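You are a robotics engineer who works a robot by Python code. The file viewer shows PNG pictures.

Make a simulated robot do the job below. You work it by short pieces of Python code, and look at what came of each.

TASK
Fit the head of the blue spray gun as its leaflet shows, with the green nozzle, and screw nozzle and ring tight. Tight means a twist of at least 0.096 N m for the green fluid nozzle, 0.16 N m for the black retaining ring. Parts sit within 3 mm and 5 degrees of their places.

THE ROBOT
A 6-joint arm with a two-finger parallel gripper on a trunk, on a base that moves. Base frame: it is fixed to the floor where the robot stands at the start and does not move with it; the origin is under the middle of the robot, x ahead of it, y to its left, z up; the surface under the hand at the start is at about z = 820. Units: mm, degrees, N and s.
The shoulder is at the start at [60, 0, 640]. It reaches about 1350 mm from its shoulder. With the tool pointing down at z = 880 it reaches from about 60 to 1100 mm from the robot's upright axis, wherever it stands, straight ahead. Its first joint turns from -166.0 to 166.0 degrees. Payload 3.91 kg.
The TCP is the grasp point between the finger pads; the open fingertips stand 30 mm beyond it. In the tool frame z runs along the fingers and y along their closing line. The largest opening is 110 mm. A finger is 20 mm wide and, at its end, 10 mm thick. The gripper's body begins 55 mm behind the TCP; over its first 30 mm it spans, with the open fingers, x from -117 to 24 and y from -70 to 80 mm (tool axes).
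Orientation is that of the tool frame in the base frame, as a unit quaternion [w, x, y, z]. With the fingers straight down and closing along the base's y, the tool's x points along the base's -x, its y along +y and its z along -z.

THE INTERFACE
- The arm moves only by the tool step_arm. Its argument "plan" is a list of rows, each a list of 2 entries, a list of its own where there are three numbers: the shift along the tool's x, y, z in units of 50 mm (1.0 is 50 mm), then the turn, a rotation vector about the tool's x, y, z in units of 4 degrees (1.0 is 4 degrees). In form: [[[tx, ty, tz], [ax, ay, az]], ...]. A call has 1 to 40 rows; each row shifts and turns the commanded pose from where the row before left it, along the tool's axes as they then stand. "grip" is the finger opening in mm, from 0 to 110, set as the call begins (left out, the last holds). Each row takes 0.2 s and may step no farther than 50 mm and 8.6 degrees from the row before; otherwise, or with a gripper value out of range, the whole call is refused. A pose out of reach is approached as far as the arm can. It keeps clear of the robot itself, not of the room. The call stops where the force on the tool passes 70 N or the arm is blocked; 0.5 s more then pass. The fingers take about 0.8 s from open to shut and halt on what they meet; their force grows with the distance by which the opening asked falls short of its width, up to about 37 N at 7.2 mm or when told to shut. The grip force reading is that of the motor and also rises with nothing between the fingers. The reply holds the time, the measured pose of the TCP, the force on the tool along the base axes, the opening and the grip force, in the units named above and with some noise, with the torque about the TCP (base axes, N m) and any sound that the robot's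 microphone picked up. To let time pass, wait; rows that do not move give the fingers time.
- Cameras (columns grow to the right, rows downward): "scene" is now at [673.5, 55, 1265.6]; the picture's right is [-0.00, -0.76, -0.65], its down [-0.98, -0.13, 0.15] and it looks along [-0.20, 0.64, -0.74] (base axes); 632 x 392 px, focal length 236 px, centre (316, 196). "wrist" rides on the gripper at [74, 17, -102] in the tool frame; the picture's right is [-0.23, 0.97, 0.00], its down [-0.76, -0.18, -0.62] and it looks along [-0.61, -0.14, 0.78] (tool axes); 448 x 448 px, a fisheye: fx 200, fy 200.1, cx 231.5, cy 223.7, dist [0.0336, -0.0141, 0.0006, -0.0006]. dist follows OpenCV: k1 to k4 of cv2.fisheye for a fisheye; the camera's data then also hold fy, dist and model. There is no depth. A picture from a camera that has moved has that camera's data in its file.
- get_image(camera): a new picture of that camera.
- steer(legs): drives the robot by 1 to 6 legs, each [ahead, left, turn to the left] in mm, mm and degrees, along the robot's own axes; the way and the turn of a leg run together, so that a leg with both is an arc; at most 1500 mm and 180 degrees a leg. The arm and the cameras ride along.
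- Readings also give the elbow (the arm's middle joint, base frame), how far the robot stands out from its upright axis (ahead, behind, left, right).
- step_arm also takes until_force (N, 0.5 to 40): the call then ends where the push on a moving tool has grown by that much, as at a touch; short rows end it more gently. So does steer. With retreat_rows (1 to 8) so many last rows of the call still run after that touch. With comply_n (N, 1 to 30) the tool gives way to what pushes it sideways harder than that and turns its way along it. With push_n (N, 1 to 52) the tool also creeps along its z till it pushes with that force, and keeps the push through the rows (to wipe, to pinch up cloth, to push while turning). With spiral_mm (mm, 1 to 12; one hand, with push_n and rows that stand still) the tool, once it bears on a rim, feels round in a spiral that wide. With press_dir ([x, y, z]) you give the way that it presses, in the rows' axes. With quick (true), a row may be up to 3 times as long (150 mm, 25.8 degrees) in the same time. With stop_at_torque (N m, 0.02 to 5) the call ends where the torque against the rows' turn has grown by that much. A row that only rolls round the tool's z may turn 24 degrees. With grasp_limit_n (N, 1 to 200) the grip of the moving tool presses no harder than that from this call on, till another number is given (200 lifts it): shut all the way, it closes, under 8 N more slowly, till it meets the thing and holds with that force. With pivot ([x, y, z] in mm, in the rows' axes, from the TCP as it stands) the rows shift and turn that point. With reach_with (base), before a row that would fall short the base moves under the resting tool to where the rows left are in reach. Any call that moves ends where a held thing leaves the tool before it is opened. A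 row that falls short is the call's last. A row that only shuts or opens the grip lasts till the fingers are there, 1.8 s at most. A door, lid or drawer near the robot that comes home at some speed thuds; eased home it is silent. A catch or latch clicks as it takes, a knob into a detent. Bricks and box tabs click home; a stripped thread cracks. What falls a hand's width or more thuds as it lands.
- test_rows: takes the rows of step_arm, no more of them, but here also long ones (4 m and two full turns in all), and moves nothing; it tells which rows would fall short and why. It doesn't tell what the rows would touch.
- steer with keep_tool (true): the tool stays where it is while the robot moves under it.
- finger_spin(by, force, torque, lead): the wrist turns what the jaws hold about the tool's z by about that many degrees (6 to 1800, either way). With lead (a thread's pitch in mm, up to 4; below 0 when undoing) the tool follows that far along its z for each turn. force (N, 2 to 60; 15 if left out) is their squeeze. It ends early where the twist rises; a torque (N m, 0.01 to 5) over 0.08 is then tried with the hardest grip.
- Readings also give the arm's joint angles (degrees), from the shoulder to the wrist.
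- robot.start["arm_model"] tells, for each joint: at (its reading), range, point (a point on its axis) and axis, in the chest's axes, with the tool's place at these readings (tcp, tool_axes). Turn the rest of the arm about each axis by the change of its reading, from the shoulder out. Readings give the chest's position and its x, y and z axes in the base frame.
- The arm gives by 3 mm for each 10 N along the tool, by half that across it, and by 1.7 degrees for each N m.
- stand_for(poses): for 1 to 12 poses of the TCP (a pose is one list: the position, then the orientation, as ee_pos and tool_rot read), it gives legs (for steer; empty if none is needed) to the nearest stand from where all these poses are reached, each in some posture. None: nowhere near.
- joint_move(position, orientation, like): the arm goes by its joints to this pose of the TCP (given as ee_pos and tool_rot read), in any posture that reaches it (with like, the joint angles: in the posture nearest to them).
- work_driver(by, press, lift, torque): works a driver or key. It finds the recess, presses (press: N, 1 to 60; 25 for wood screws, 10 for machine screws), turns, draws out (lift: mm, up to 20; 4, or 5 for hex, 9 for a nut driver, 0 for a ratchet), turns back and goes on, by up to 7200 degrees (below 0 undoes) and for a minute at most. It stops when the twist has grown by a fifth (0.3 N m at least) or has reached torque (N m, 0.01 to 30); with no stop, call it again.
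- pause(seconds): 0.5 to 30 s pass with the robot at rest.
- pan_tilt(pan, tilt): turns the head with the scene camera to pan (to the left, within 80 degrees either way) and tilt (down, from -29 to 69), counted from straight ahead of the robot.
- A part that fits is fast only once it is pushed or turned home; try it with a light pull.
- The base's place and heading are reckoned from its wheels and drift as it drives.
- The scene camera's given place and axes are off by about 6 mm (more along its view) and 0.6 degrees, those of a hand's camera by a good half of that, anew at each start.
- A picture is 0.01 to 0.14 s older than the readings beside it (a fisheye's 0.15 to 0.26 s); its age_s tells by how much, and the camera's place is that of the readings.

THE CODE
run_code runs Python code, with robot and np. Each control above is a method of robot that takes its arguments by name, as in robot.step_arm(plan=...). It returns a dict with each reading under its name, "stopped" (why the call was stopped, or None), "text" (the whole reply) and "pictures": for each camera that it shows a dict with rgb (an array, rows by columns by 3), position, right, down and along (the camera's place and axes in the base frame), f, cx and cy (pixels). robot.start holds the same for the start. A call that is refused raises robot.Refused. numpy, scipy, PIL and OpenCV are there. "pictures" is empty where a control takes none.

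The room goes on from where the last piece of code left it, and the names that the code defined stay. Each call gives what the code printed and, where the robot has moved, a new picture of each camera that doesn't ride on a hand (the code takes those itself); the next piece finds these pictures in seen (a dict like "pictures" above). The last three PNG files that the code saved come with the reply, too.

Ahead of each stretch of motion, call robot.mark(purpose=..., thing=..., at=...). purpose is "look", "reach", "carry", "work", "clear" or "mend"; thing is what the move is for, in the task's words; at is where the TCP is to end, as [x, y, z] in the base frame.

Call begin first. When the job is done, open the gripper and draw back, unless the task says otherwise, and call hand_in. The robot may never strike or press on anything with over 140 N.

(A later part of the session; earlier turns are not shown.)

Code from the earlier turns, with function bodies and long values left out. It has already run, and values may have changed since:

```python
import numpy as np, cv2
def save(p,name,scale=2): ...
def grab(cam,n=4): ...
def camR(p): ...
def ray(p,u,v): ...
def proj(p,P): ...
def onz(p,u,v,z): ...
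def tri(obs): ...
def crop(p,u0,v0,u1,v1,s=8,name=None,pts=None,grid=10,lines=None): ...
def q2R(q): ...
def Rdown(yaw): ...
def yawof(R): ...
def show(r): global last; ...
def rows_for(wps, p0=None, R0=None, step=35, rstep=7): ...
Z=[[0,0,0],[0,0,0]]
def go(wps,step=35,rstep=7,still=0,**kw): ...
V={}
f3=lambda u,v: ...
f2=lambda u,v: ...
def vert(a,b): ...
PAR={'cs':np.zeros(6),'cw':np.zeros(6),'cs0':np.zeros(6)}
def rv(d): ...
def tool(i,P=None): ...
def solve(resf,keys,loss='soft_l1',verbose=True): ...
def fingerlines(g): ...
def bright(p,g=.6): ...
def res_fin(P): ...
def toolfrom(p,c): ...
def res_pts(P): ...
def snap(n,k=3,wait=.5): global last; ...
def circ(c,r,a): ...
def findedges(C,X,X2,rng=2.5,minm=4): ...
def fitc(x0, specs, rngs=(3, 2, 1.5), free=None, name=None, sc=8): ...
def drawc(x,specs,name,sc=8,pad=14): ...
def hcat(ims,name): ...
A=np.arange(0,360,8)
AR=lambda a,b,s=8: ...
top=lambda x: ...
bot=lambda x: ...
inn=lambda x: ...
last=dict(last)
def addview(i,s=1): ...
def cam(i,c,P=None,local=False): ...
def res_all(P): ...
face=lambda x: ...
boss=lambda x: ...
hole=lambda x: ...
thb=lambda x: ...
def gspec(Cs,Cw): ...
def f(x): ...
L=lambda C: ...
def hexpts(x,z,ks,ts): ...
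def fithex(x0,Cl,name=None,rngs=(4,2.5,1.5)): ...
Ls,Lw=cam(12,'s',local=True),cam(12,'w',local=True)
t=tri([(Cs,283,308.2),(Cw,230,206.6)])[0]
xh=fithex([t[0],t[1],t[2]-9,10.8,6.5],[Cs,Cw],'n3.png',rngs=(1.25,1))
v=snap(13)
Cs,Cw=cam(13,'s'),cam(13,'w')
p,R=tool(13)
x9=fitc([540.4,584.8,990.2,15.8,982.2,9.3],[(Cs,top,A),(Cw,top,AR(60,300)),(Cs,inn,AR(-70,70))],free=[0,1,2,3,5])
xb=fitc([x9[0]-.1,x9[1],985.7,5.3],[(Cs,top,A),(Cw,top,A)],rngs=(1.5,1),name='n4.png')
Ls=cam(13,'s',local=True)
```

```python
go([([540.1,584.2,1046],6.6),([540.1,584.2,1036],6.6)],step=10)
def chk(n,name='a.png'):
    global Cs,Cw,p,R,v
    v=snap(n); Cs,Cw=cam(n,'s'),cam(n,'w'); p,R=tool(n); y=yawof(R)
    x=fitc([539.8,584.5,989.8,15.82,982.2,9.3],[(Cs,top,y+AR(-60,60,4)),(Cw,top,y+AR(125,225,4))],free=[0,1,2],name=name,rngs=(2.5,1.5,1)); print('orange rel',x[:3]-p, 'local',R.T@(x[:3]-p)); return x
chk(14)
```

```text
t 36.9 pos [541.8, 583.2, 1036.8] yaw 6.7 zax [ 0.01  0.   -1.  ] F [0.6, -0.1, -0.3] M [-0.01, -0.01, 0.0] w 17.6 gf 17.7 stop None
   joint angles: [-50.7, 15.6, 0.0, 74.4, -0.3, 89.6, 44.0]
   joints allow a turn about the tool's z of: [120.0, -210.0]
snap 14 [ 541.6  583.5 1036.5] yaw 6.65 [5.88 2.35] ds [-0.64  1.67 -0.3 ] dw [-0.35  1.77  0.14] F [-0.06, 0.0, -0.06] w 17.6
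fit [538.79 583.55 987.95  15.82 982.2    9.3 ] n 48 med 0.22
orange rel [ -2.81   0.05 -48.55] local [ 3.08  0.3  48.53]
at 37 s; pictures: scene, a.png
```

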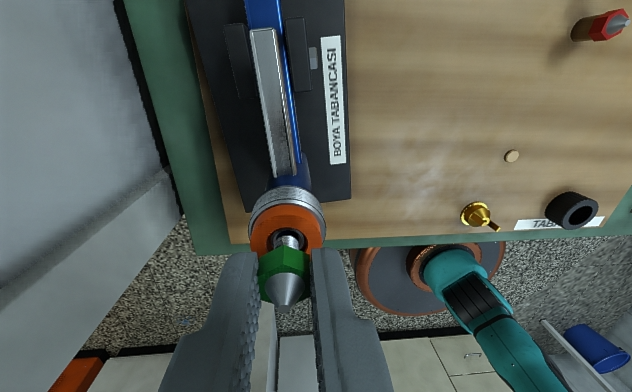

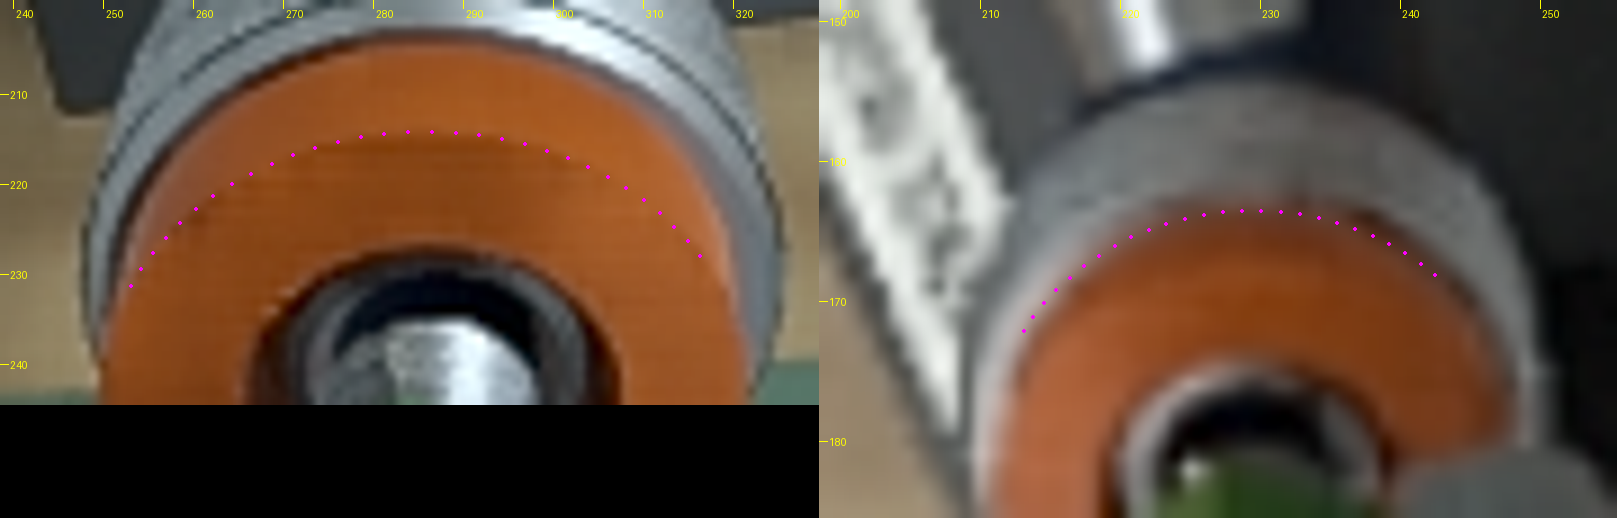

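```python
def gfit(n,name=None,x0=(539.8,584.,989.7)):
    Cs,Cw=cam(n,'s'),cam(n,'w'); p,R=tool(n); y=yawof(R)
    o=lambda x:(x[:3]+[.15,.3,0],15.82); oi=lambda x:(x[:3]+[.15,.3,0],9.3); h=lambda x:(x[:3]-[0,0,4.45],5.37); tb=lambda x:(x[:3]-[0,0,24.2],17.9)
    x=fitc(x0,[(Cs,o,y+AR(-60,60,4)),(Cs,oi,y+AR(-70,70,6)),(Cs,h,y+AR(-70,70,8)),(Cw,h,y+AR(110,250,6)),(Cw,tb,y+AR(130,220,6))],name=name,rngs=(2,1.5,1)); print('gun rel',x[:3]-p,'local',R.T@(x[:3]-p)); return x
gfit(14,'n5.png')
```

```text
fit [540.26 583.   990.61] n 108 med 0.24
gun rel [ -1.34  -0.5  -45.89] local [ 1.67 -0.42 45.88]
at 37 s; pictures: n5.png
```

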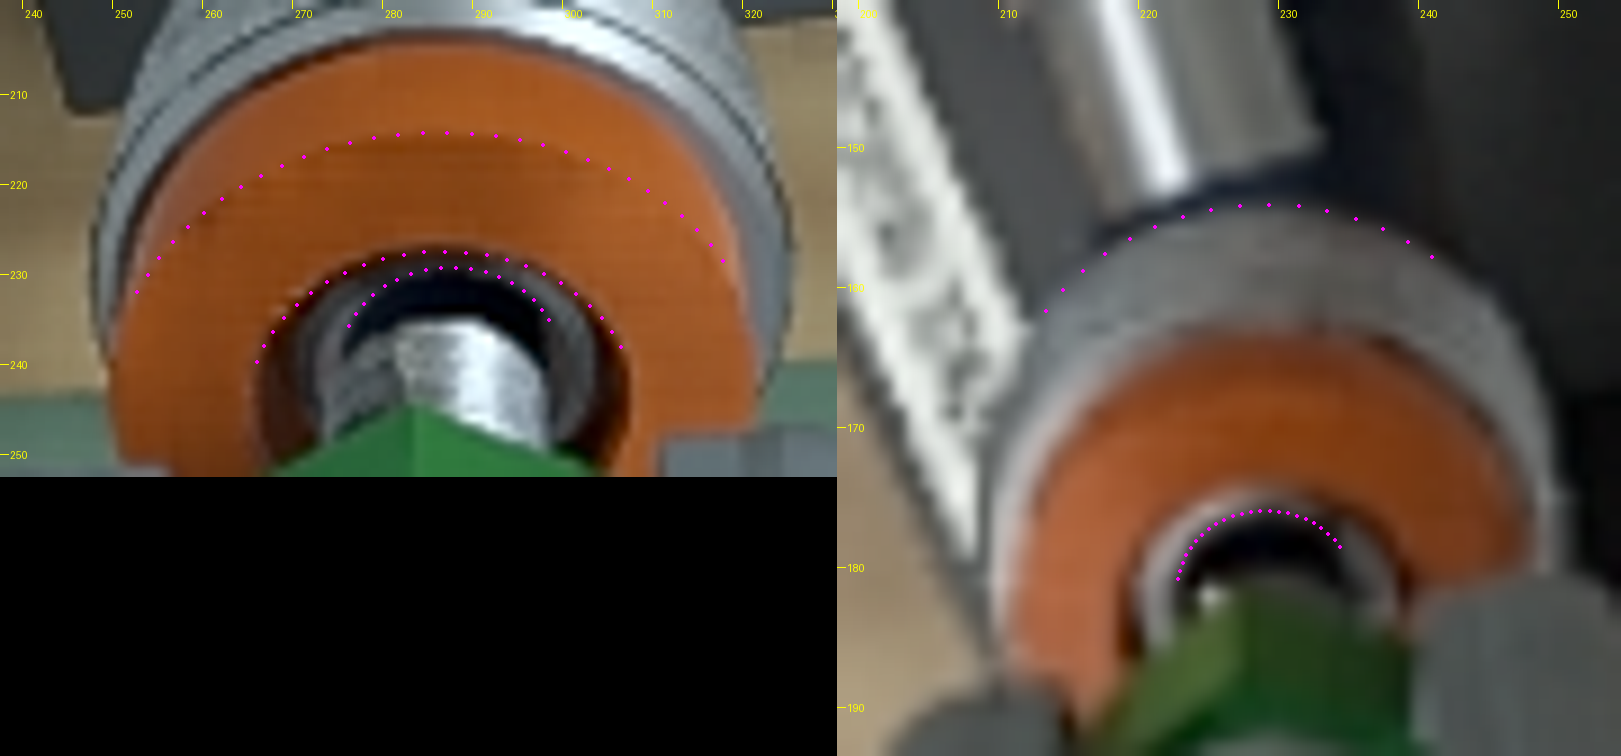

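```python
robot.mark(purpose='carry',thing='green fluid nozzle',at=[540.6,583.2,1026])
go([([540.6,583.2,1034],6.6),([540.6,583.2,1022],6.6)],step=1.6,until_force=3)
v=snap(15); hcat([crop(v['s'],230,190,340,320,7),crop(v['w'],195,150,270,225,11)],'a.png'); gfit(15,x0=(540.2,583.3,990.4))
```

```text
t 39.2 pos [539.9, 584.8, 1032.2] yaw 6.7 zax [-0. -0. -1.] F [0.0, 0.7, -0.3] M [-0.04, -0.02, -0.01] w 17.6 gf 17.3 stop stopped in row 7: the force on the tool changed by as much as was asked; the commanded pose now lies on the row's line, as far along as the tool got
   joint angles: [-50.6, 15.6, 0.0, 74.9, 0.1, 89.5, 44.0]
   joints allow a turn about the tool's z of: [120.0, -210.0]
   stopped in row 7: the force on the tool changed by as much as was asked; the commanded pose now lies on the row's line, as far along as the tool got
snap 15 [ 539.9  584.8 1032.3] yaw 6.65 [-5.88 -2.35] ds [-0.07 -0.2  -0.89] dw [-0.64 -0.6  -0.72] F [0.23, -0.13, 0.21] w 17.6
fit [539.79 584.89 991.26] n 102 med 0.26
gun rel [ -0.11   0.09 -41.04] local [-0.15  0.17 41.04]
at 40 s; pictures: scene, a.png
```

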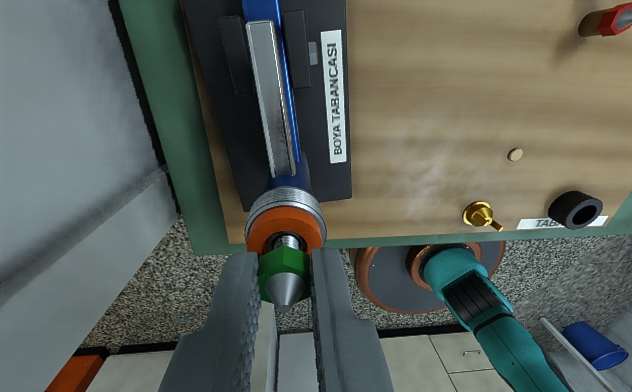

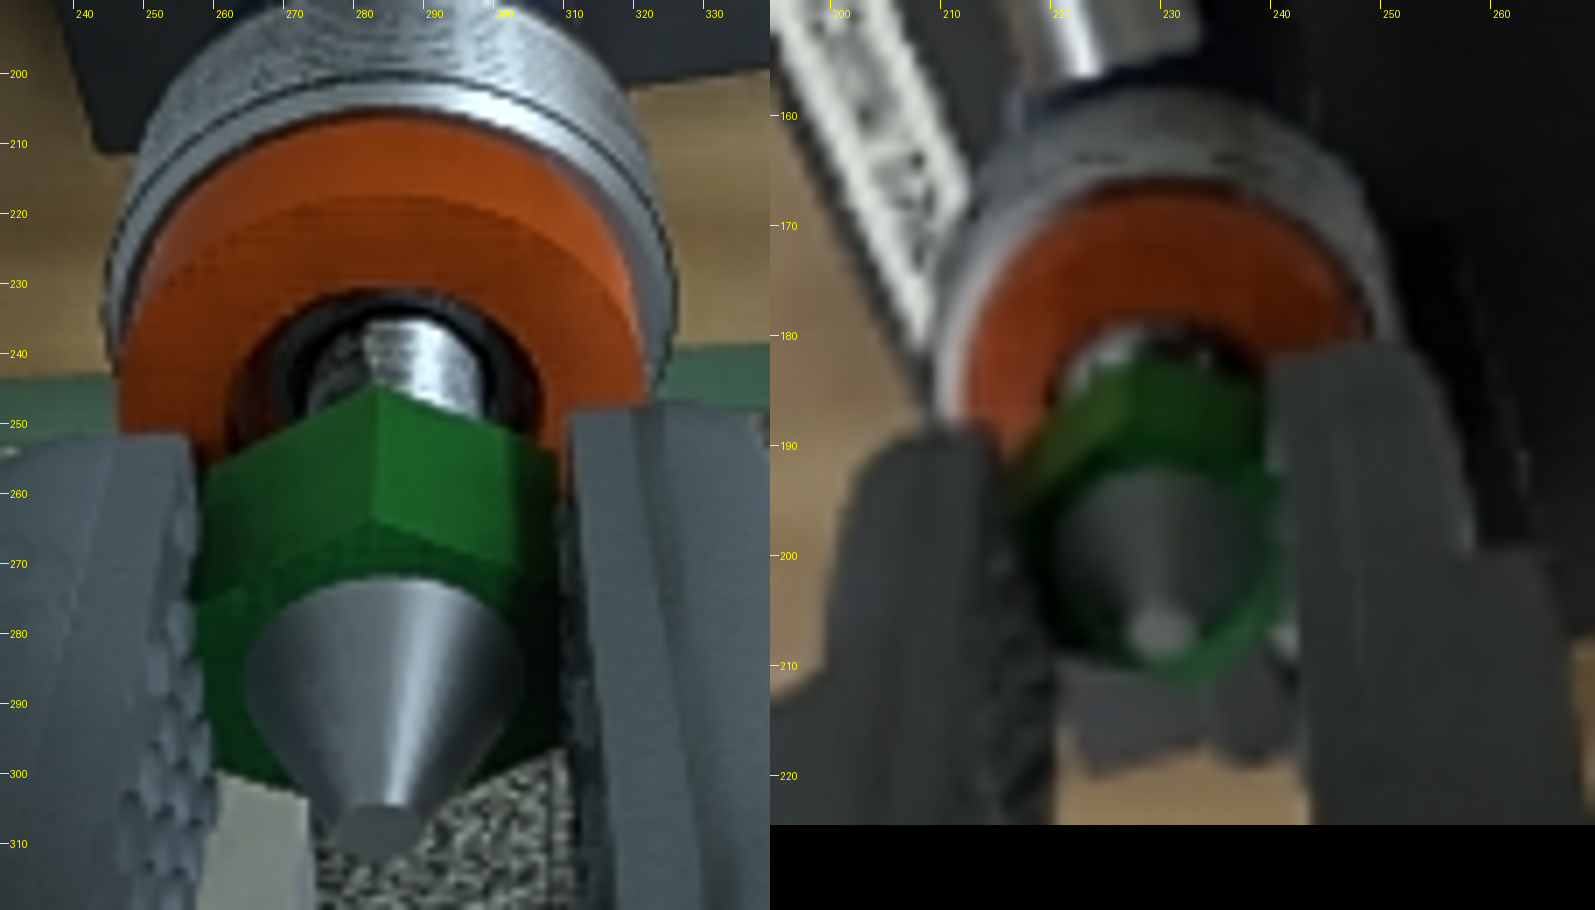

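```python
robot.mark(purpose='work',thing='green fluid nozzle',at=[540,584.7,1023])
show(robot.step_arm(plan=[Z]*5,push_n=4))
v=snap(16,wait=0); hcat([crop(v['s'],230,190,340,320,7),crop(v['w'],195,150,270,225,11)],'a.png')
def gfit2(n,name=None,x0=(539.9,584.6,990.3)):
    Cs,Cw=cam(n,'s'),cam(n,'w'); p,R=tool(n); y=yawof(R)
    o=lambda x:(x[:3]+[.15,.3,0],15.82); fc=lambda x:(x[:3]-[0,0,8],17.1); tb=lambda x:(x[:3]-[0,0,24.2],17.9)
    x=fitc(x0,[(Cs,o,y+AR(-60,60,4)),(Cs,fc,y+AR(-60,60,6)),(Cw,tb,y+AR(130,220,3))],name=name,rngs=(2.5,1.5,1)); print('gun rel',x[:3]-p,'local',R.T@(x[:3]-p)); return x
gfit2(16,'b.png')
```

```text
t 41.1 pos [540.9, 583.5, 1027.8] yaw 6.7 zax [-0. -0. -1.] F [1.8, 0.6, 0.6] M [0.02, -0.07, 0.0] w 17.6 gf 17.8 stop None
   mean force: [1.47, 0.73, 0.76]
   joint angles: [-50.7, 15.5, 0.0, 75.4, 0.0, 88.9, 44.0]
   joints allow a turn about the tool's z of: [120.0, -210.0]
snap 16 [ 540.9  583.5 1027.8] yaw 6.65 [-2.   -0.12] ds [-1.17  0.95 -0.16] dw [-1.44 -0.48 -0.66] F [1.47, 0.73, 0.76] w 17.6
fit [540.73 583.78 990.31] n 82 med 0.16
gun rel [ -0.17   0.28 -37.49] local [ 0.06  0.29 37.49]
at 41 s; pictures: scene, a.png, b.png
```

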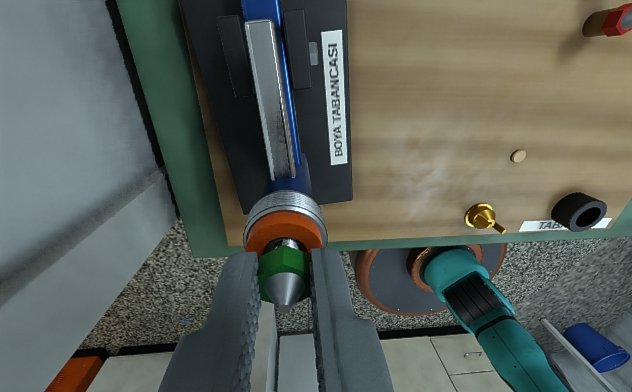

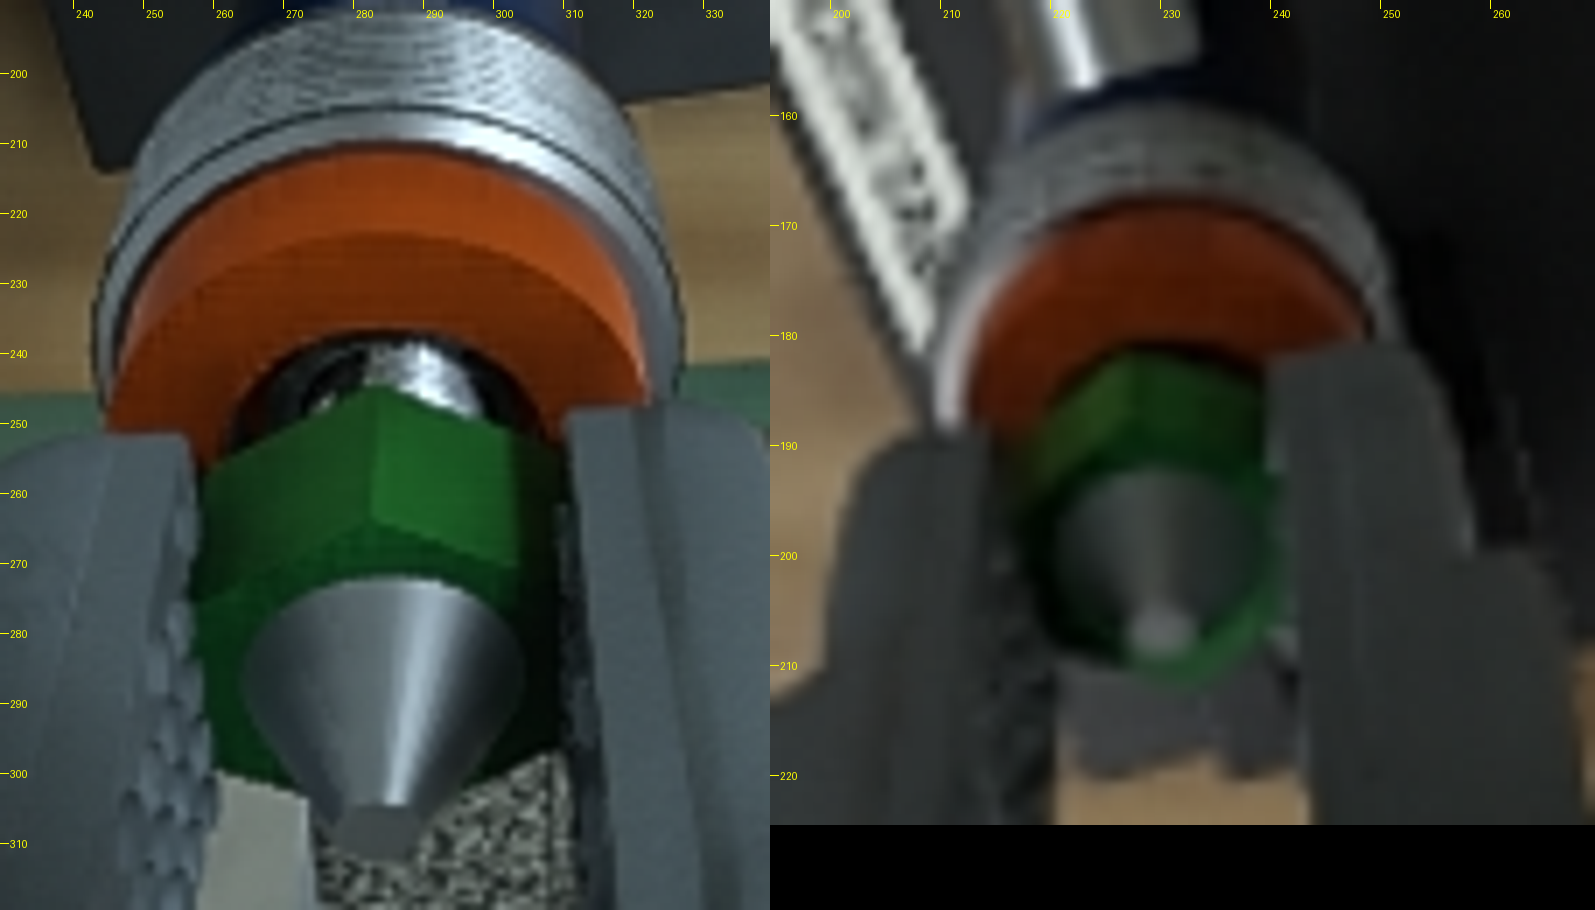

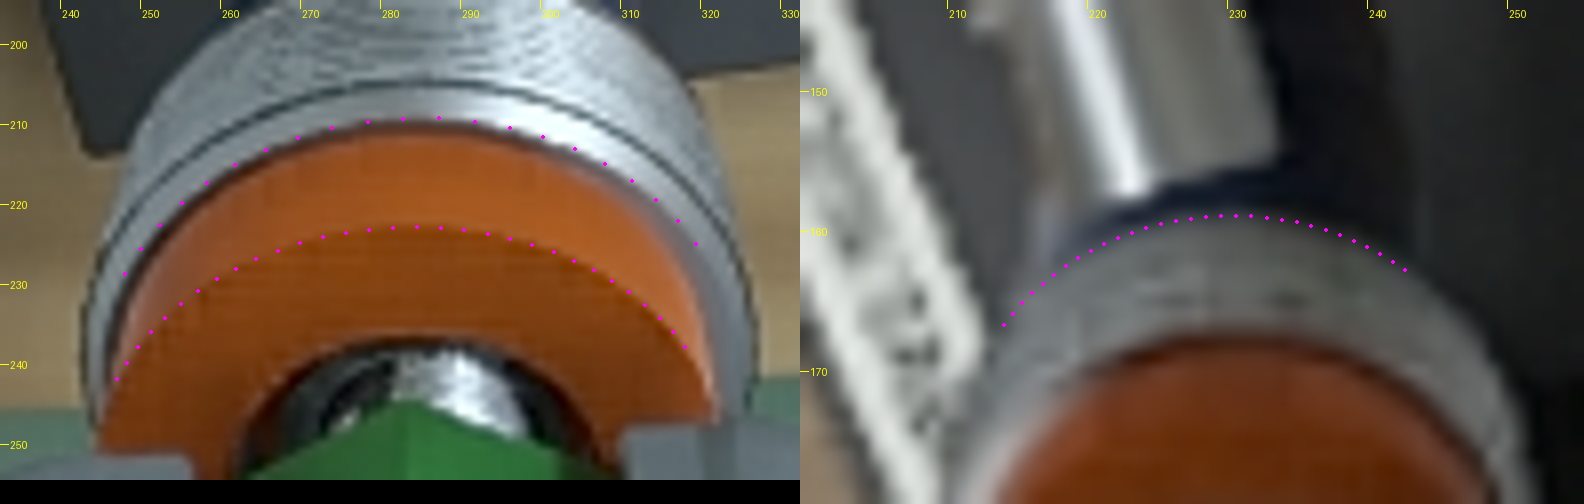

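```python
show(robot.step_arm(plan=[[[-.5/50,.2/50,0],[0,0,0]],Z]+[[[0,0,0],[0,0,3]]]*8+[Z]*2,push_n=4,stop_at_torque=0.12))
v=snap(17,wait=.5); hcat([crop(v['s'],230,190,340,320,7),crop(v['w'],195,150,270,225,11)],'a.png')
gfit2(17,'b.png')
```

```text
t 43.7 pos [539.6, 584.6, 1026.0] yaw -89.4 zax [-0.01  0.   -1.  ] F [-1.2, -2.0, 3.1] M [-0.04, -0.01, 0.01] w 17.6 gf 17.4 stop None
   mean force: [-0.32, -3.33, 2.88]
   joint angles: [-50.6, 15.6, 0.0, 75.5, 0.1, 88.9, 139.9]
   joints allow a turn about the tool's z of: [30.0, -310.0]
snap 17 [ 539.6  584.6 1026. ] yaw -89.35 [-5.66 -0.03] ds [ 0.9  -0.84  0.36] dw [ 0.83 -0.89  0.16] F [-0.8, -3.42, 3.54] w 17.6
fit [539.38 584.69 990.1 ] n 79 med 0.12
gun rel [ -0.22   0.09 -35.9 ] local [ 0.09 -0.02 35.9 ]
at 44 s; pictures: scene, a.png, b.png
```

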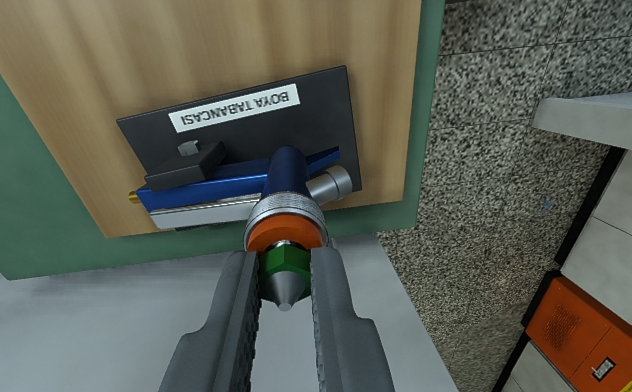

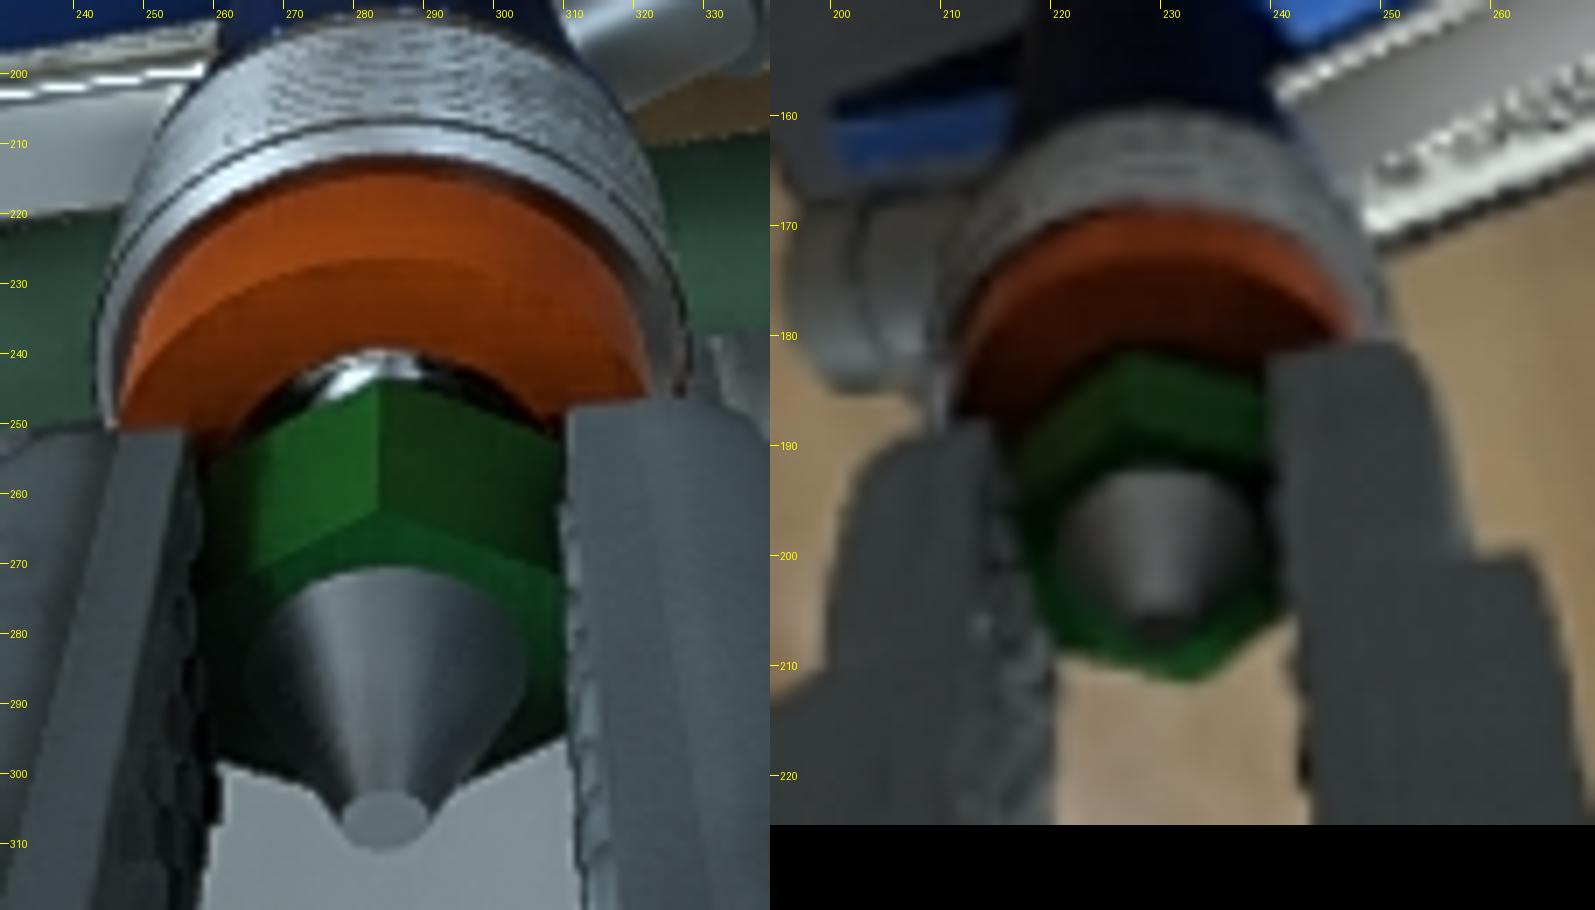

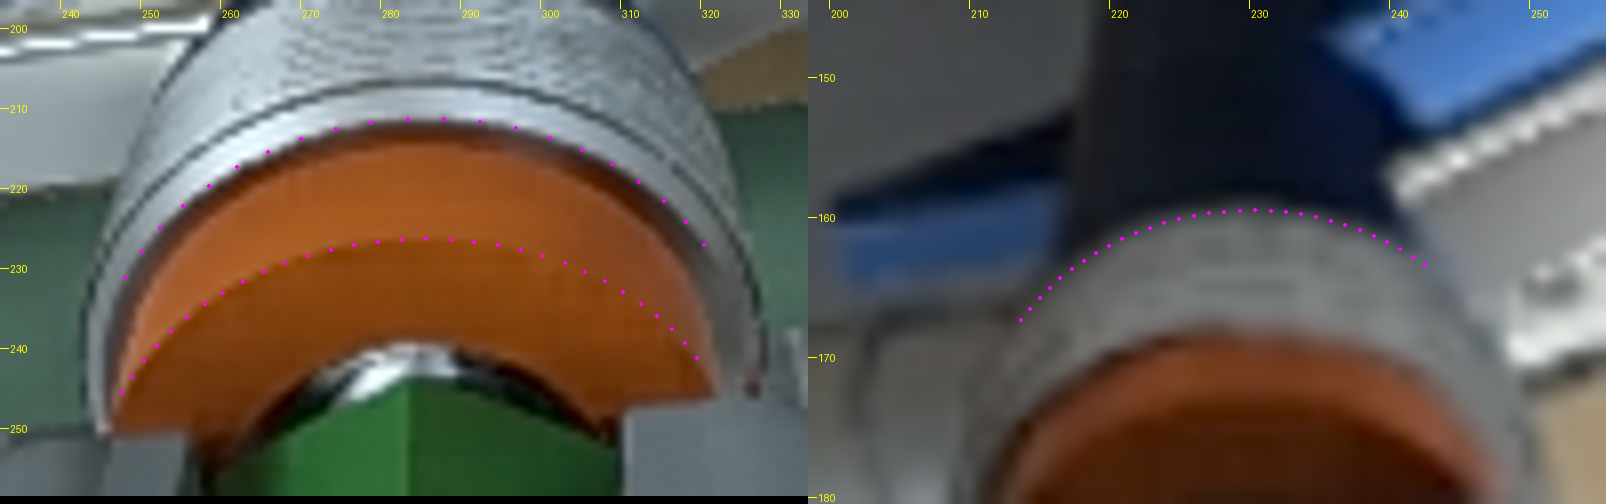

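```python
def nudge(d,still=3,**kw):
    R=q2R(last['tool_rot']); return show(robot.step_arm(plan=[[[float(x) for x in R.T@np.array(d,float)/50],[0,0,0]]]+[Z]*still,**kw))
nudge([-.2,-1.0,1.0])
r=show(robot.finger_spin(by=360,force=15,torque=0.14,lead=1.5))
v=snap(18,wait=.5); hcat([crop(v['s'],220,190,350,320,7),crop(v['w'],195,150,270,225,11)],'a.png')
gfit2(18)
```

```text
t 45.1 pos [539.6, 584.6, 1026.0] yaw -89.4 zax [-0.01 -0.   -1.  ] F [0.2, -0.4, 2.8] M [0.02, -0.01, 0.02] w 17.6 gf 17.6 stop None
   mean force: [0.26, -0.51, 3.12]
   joint angles: [-50.6, 15.6, 0.0, 75.5, 0.2, 88.9, 140.0]
   joints allow a turn about the tool's z of: [30.0, -310.0]
t 62.5 pos [539.5, 584.8, 1025.8] yaw -89.4 zax [-0.  0. -1.] F [0.2, 0.5, -0.3] M [-0.03, 0.02, 0.02] w 28.7 gf 0.1 stop None
   mean force: [-0.18, -0.13, -0.02]
   joint angles: [-50.6, 15.5, 0.0, 75.7, 0.1, 88.5, 140.1]
   fingers rolled: 360.0
   strokes: 3
snap 18 [ 539.4  584.8 1025.8] yaw -89.35 [-1.44  4.24] ds [ 0.96 -0.1  -0.25] dw [ 0.35 -1.27  0.06] F [0.18, 0.29, 0.11] w 28.7
fit [539.27 583.95 990.7 ] n 78 med 0.12
gun rel [ -0.13  -0.85 -35.1 ] local [-1.   -0.09 35.1 ]
at 63 s; pictures: scene, a.png
```

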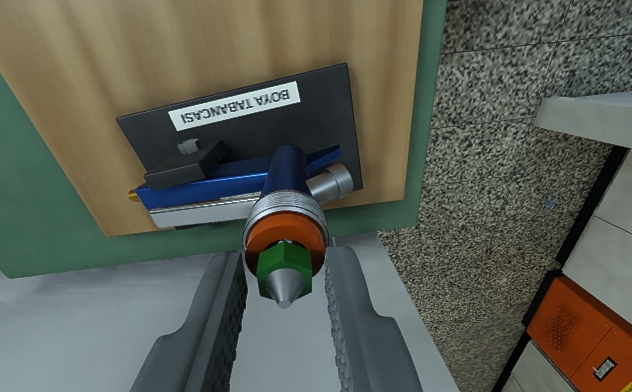

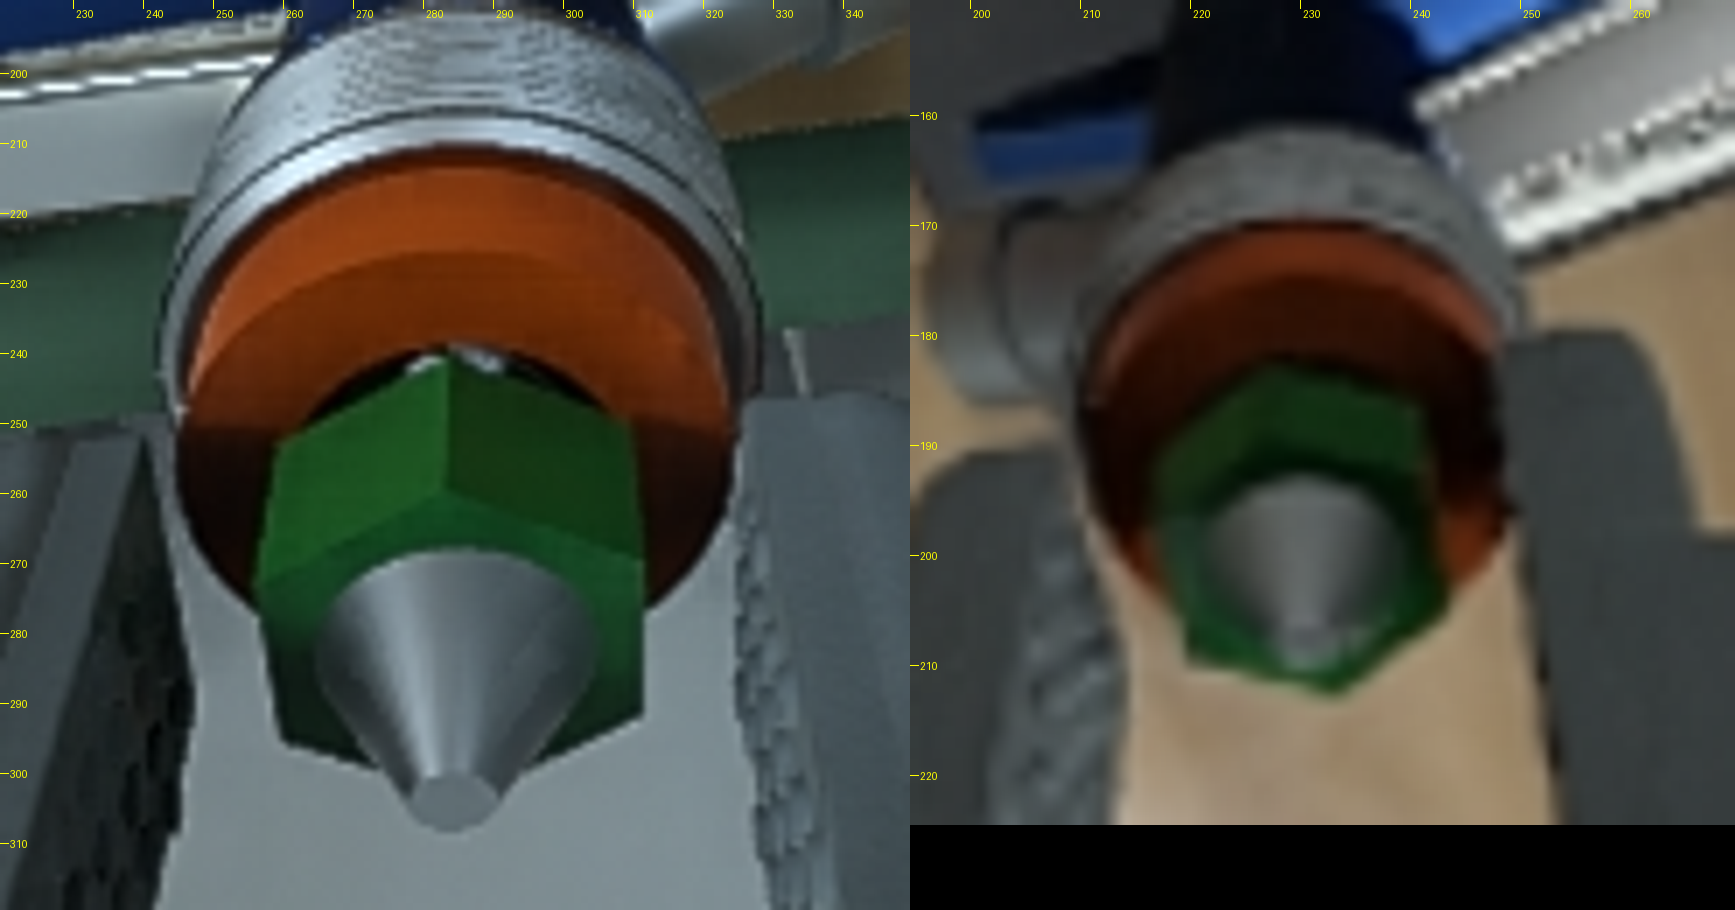

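```python
def nozh(n,z0,name=None,a0=None):
    g=gfit2(n); Cs,Cw=cam(n,'s'),cam(n,'w')
    h=fithex([g[0],g[1],g[2]+z0,10.78,yawof(V[n]['R']) if a0 is None else a0],[Cs,Cw],name,rngs=(2,1.25,1)); print('hex top over orange',h[:3]-g, 'tcp over hex top',V[n]['p'][2]-h[2])
nozh(17,13.9); nozh(18,12.6,'n6.png')
```

```text
fit [539.38 584.69 990.1 ] n 79 med 0.12
gun rel [ -0.22   0.09 -35.9 ] local [ 0.09 -0.02 35.9 ]
hex [ 539.63  584.69 1003.65   10.69  -90.35] 0.23691340274180925
hex top over orange [ 0.25 -0.   13.55] tcp over hex top 22.349963430844582
fit [539.27 583.95 990.7 ] n 78 med 0.12
gun rel [ -0.13  -0.85 -35.1 ] local [-1.   -0.09 35.1 ]
hex [ 539.31  583.9  1003.19   10.73  -89.59] 0.1285843463814096
hex top over orange [ 0.04 -0.05 12.5 ] tcp over hex top 22.60527177222866
at 63 s; pictures: n6.png
```

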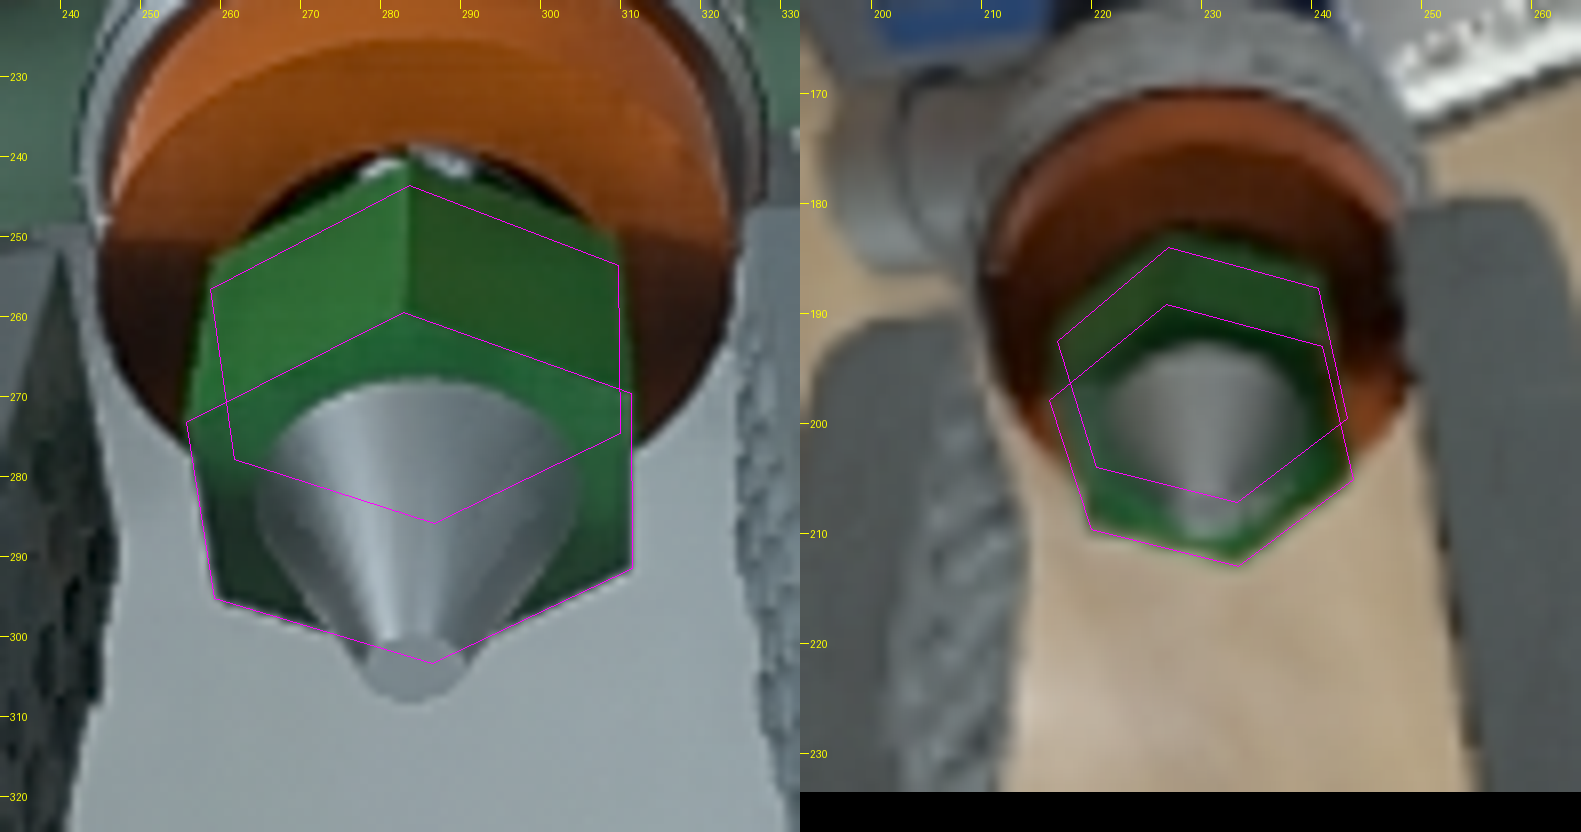

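```python
r=show(robot.finger_spin(by=1200,force=15,torque=0.14,lead=1.2))
v=snap(19,wait=.5); hcat([crop(v['s'],220,190,350,320,7),crop(v['w'],195,150,270,225,11)],'a.png')
gfit2(19)
```

```text
t 114.2 pos [538.6, 584.4, 1022.0] yaw 75.9 zax [-0.01  0.   -1.  ] F [0.4, 0.2, -0.3] M [0.02, -0.04, 0.02] w 29.0 gf 0.1 stop the twist at the wrist rose to the torque asked for
   mean force: [0.21, -0.41, -0.36]
   joint angles: [-50.6, 15.7, 0.0, 75.7, 0.3, 88.8, -25.3]
   fingers rolled: 970.0
   strokes: 8
   stopped: the twist at the wrist rose to the torque asked for
snap 19 [ 538.7  584.3 1022. ] yaw 75.87 [-8.42  1.04] ds [0.55 0.35 0.92] dw [ 0.02  0.96 -0.12] F [-0.26, -0.1, 0.39] w 29.0
fit [538.43 584.02 989.51] n 77 med 0.15
gun rel [ -0.27  -0.28 -32.49] local [ 0.3  -0.08 32.49]
at 115 s; pictures: scene, a.png
```

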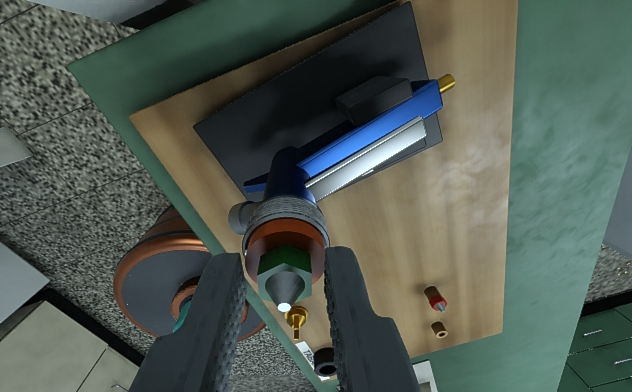

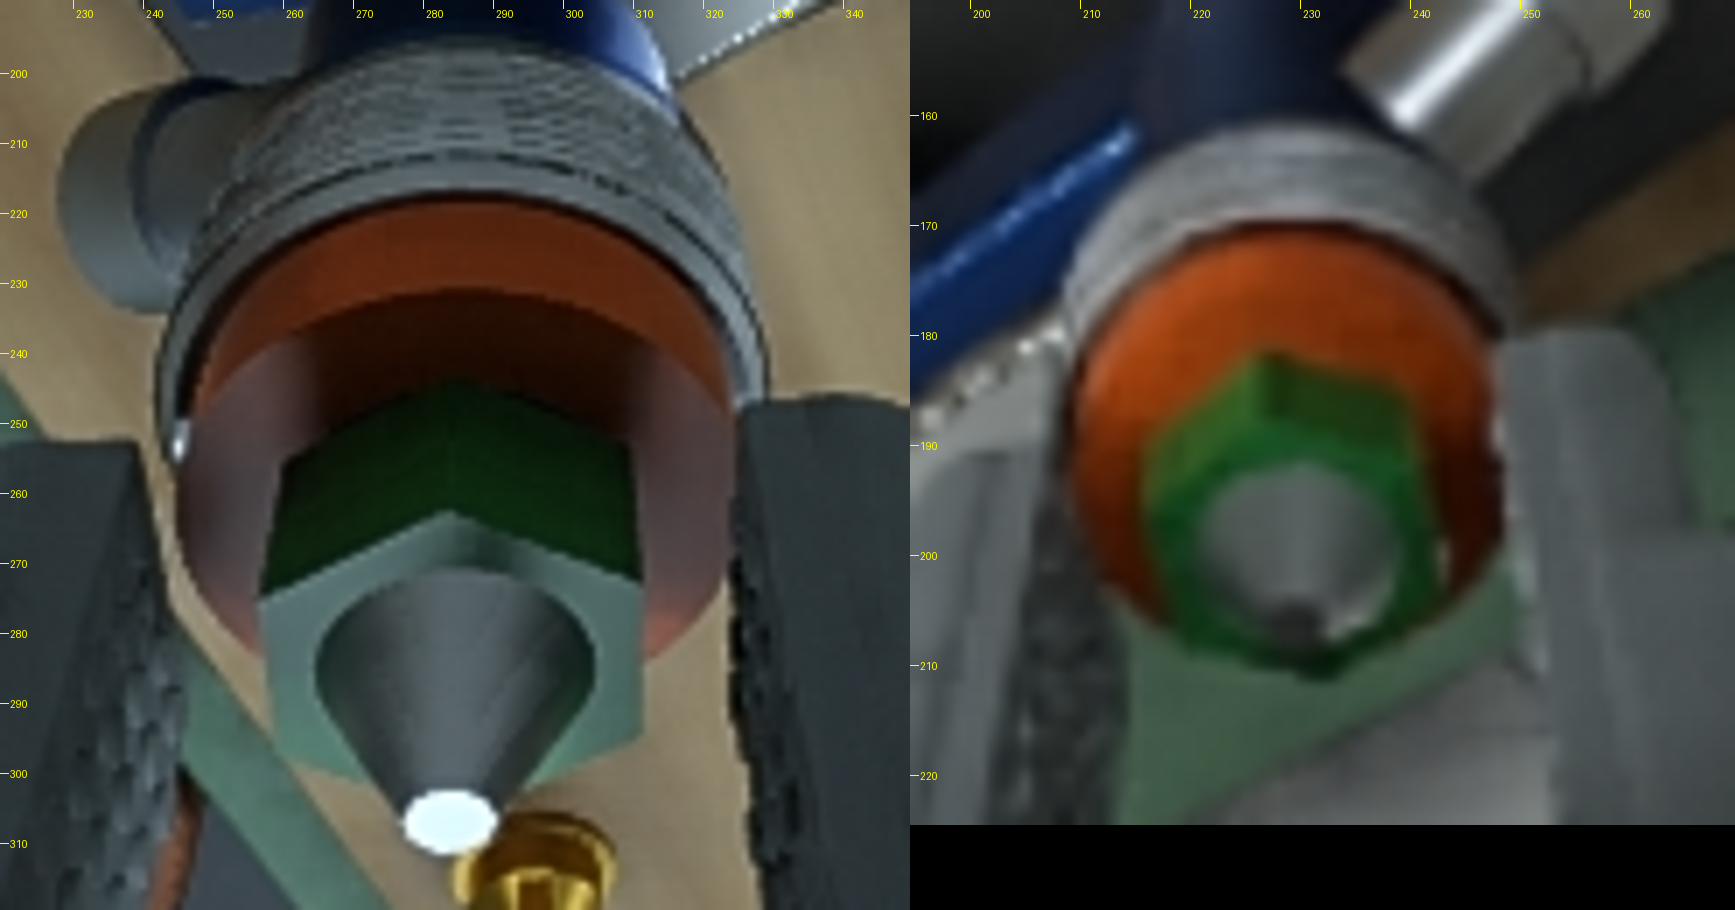

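```python
nozh(19,10.2)
print(r['text'])
# horn tips
H1=[(4,'s',f3(1508,936)),(4,'w',f3(459,710)),(3,'s',f3(1559,948)),(2,'s',(378,192))]
H2=[(4,'s',f3(1692,959)),(4,'w',f3(377,706)),(3,'s',f3(1679,963)),(2,'s',(401.5,197.3))]
h1,e1=tri([(cam(i,c),*uv) for i,c,uv in H1]); h2,e2=tri([(cam(i,c),*uv) for i,c,uv in H2]); print(h1,e1,h2,e2,(h1+h2)/2,np.linalg.norm(h1-h2),np.degrees(np.arctan2(*(h1-h2)[1::-1])))
C4,W4,C3,W3=cam(4,'s'),cam(4,'w'),cam(3,'s'),cam(3,'w')
c=PAR['p_captop']; prof=[(831.7,16.5),(834.7,16.5),(834.7,13.5),(844,13.5),(853,5.5)]
L=lambda C:[proj(C,circ([c[0],c[1],z],r_,np.arange(0,361,10))) for z,r_ in prof]
hcat([crop(C4,415,200,585,335,6,lines=L(C4)),crop(W4,115,185,180,245,12,lines=L(W4))],'k1.png')
ro,e=tri([(cam(2,'s'),*f3(1547,507)),(cam(2,'w'),*f3(296,532)),(cam(10,'s'),*f3(933,1112)),(cam(3,'w'),*f3(135,692)),(cam(4,'w'),*f3(205,771)),(cam(6,'s'),*f3(1798,541))]); print(ro,e)
L=lambda C:[proj(C,circ([ro[0],ro[1],z],r_,np.arange(0,361,10))) for z,r_ in [(ro[2],14.5),(ro[2],22.5),(831.7,22.5)]]
hcat([crop(bright(cam(2,'s')),465,130,550,200,10,lines=L(cam(2,'s'))),crop(bright(W4),45,220,105,280,12,lines=L(W4))],'k2.png')
```

```text
fit [538.43 584.02 989.51] n 77 med 0.15
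gun rel [ -0.27  -0.28 -32.49] local [ 0.3  -0.08 32.49]
hex [538.43 584.04 999.45  10.81  74.76] 0.2141578182253598
hex top over orange [-0.    0.02  9.94] tcp over hex top 22.550038032410725
clock: 114.2
ee_pos: [538.6, 584.4, 1022.0]
tool_rot: [-0.003, -0.615, 0.789, 0.003]
ft_force: [0.4, 0.2, -0.3]
mean force: [0.21, -0.41, -0.36]
moment: [0.02, -0.04, 0.02]
grip_width: 29.0
gripper_force: 0.1
joint angles: [-50.6, 15.7, 0.0, 75.7, 0.3, 88.8, -25.3]
elbow: [193.6, 156.9, 1200.1]
robot x, y, heading: [-1.7, -0.9, -0.1]
stands out: [603.0, 305.0, 699.0, 305.0]
chest position: [62.8, 2.3, 638.9]
chest axes: [[1.0, 0.0001, -0.0031], [-0.0001, 1.0, -0.0026], [0.0031, 0.0026, 1.0]]
head pan, tilt: [-5.0, 28.0]
fingers rolled: 970.0
strokes: 8
stopped: the twist at the wrist rose to the torque asked for
[477.52 356.91 863.38] [0.1495386975080797, 0.10753591651404264, 0.1487146587573747, 0.16964171493117902] [470.97 333.98 863.36] [0.19358747801917023, 0.24303340496481607, 0.3125254920532218, 0.2719498879779224] [474.24 345.44 863.37] 23.845179599557493 74.07062591782096
[491.7  221.47 853.42] [0.6648661010262293, 0.6001513053071409, 0.6981838823094108, 0.2235905399178363, 1.0010484149602732, 0.30101073297921005]
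at 115 s; pictures: k1.png, k2.png
```

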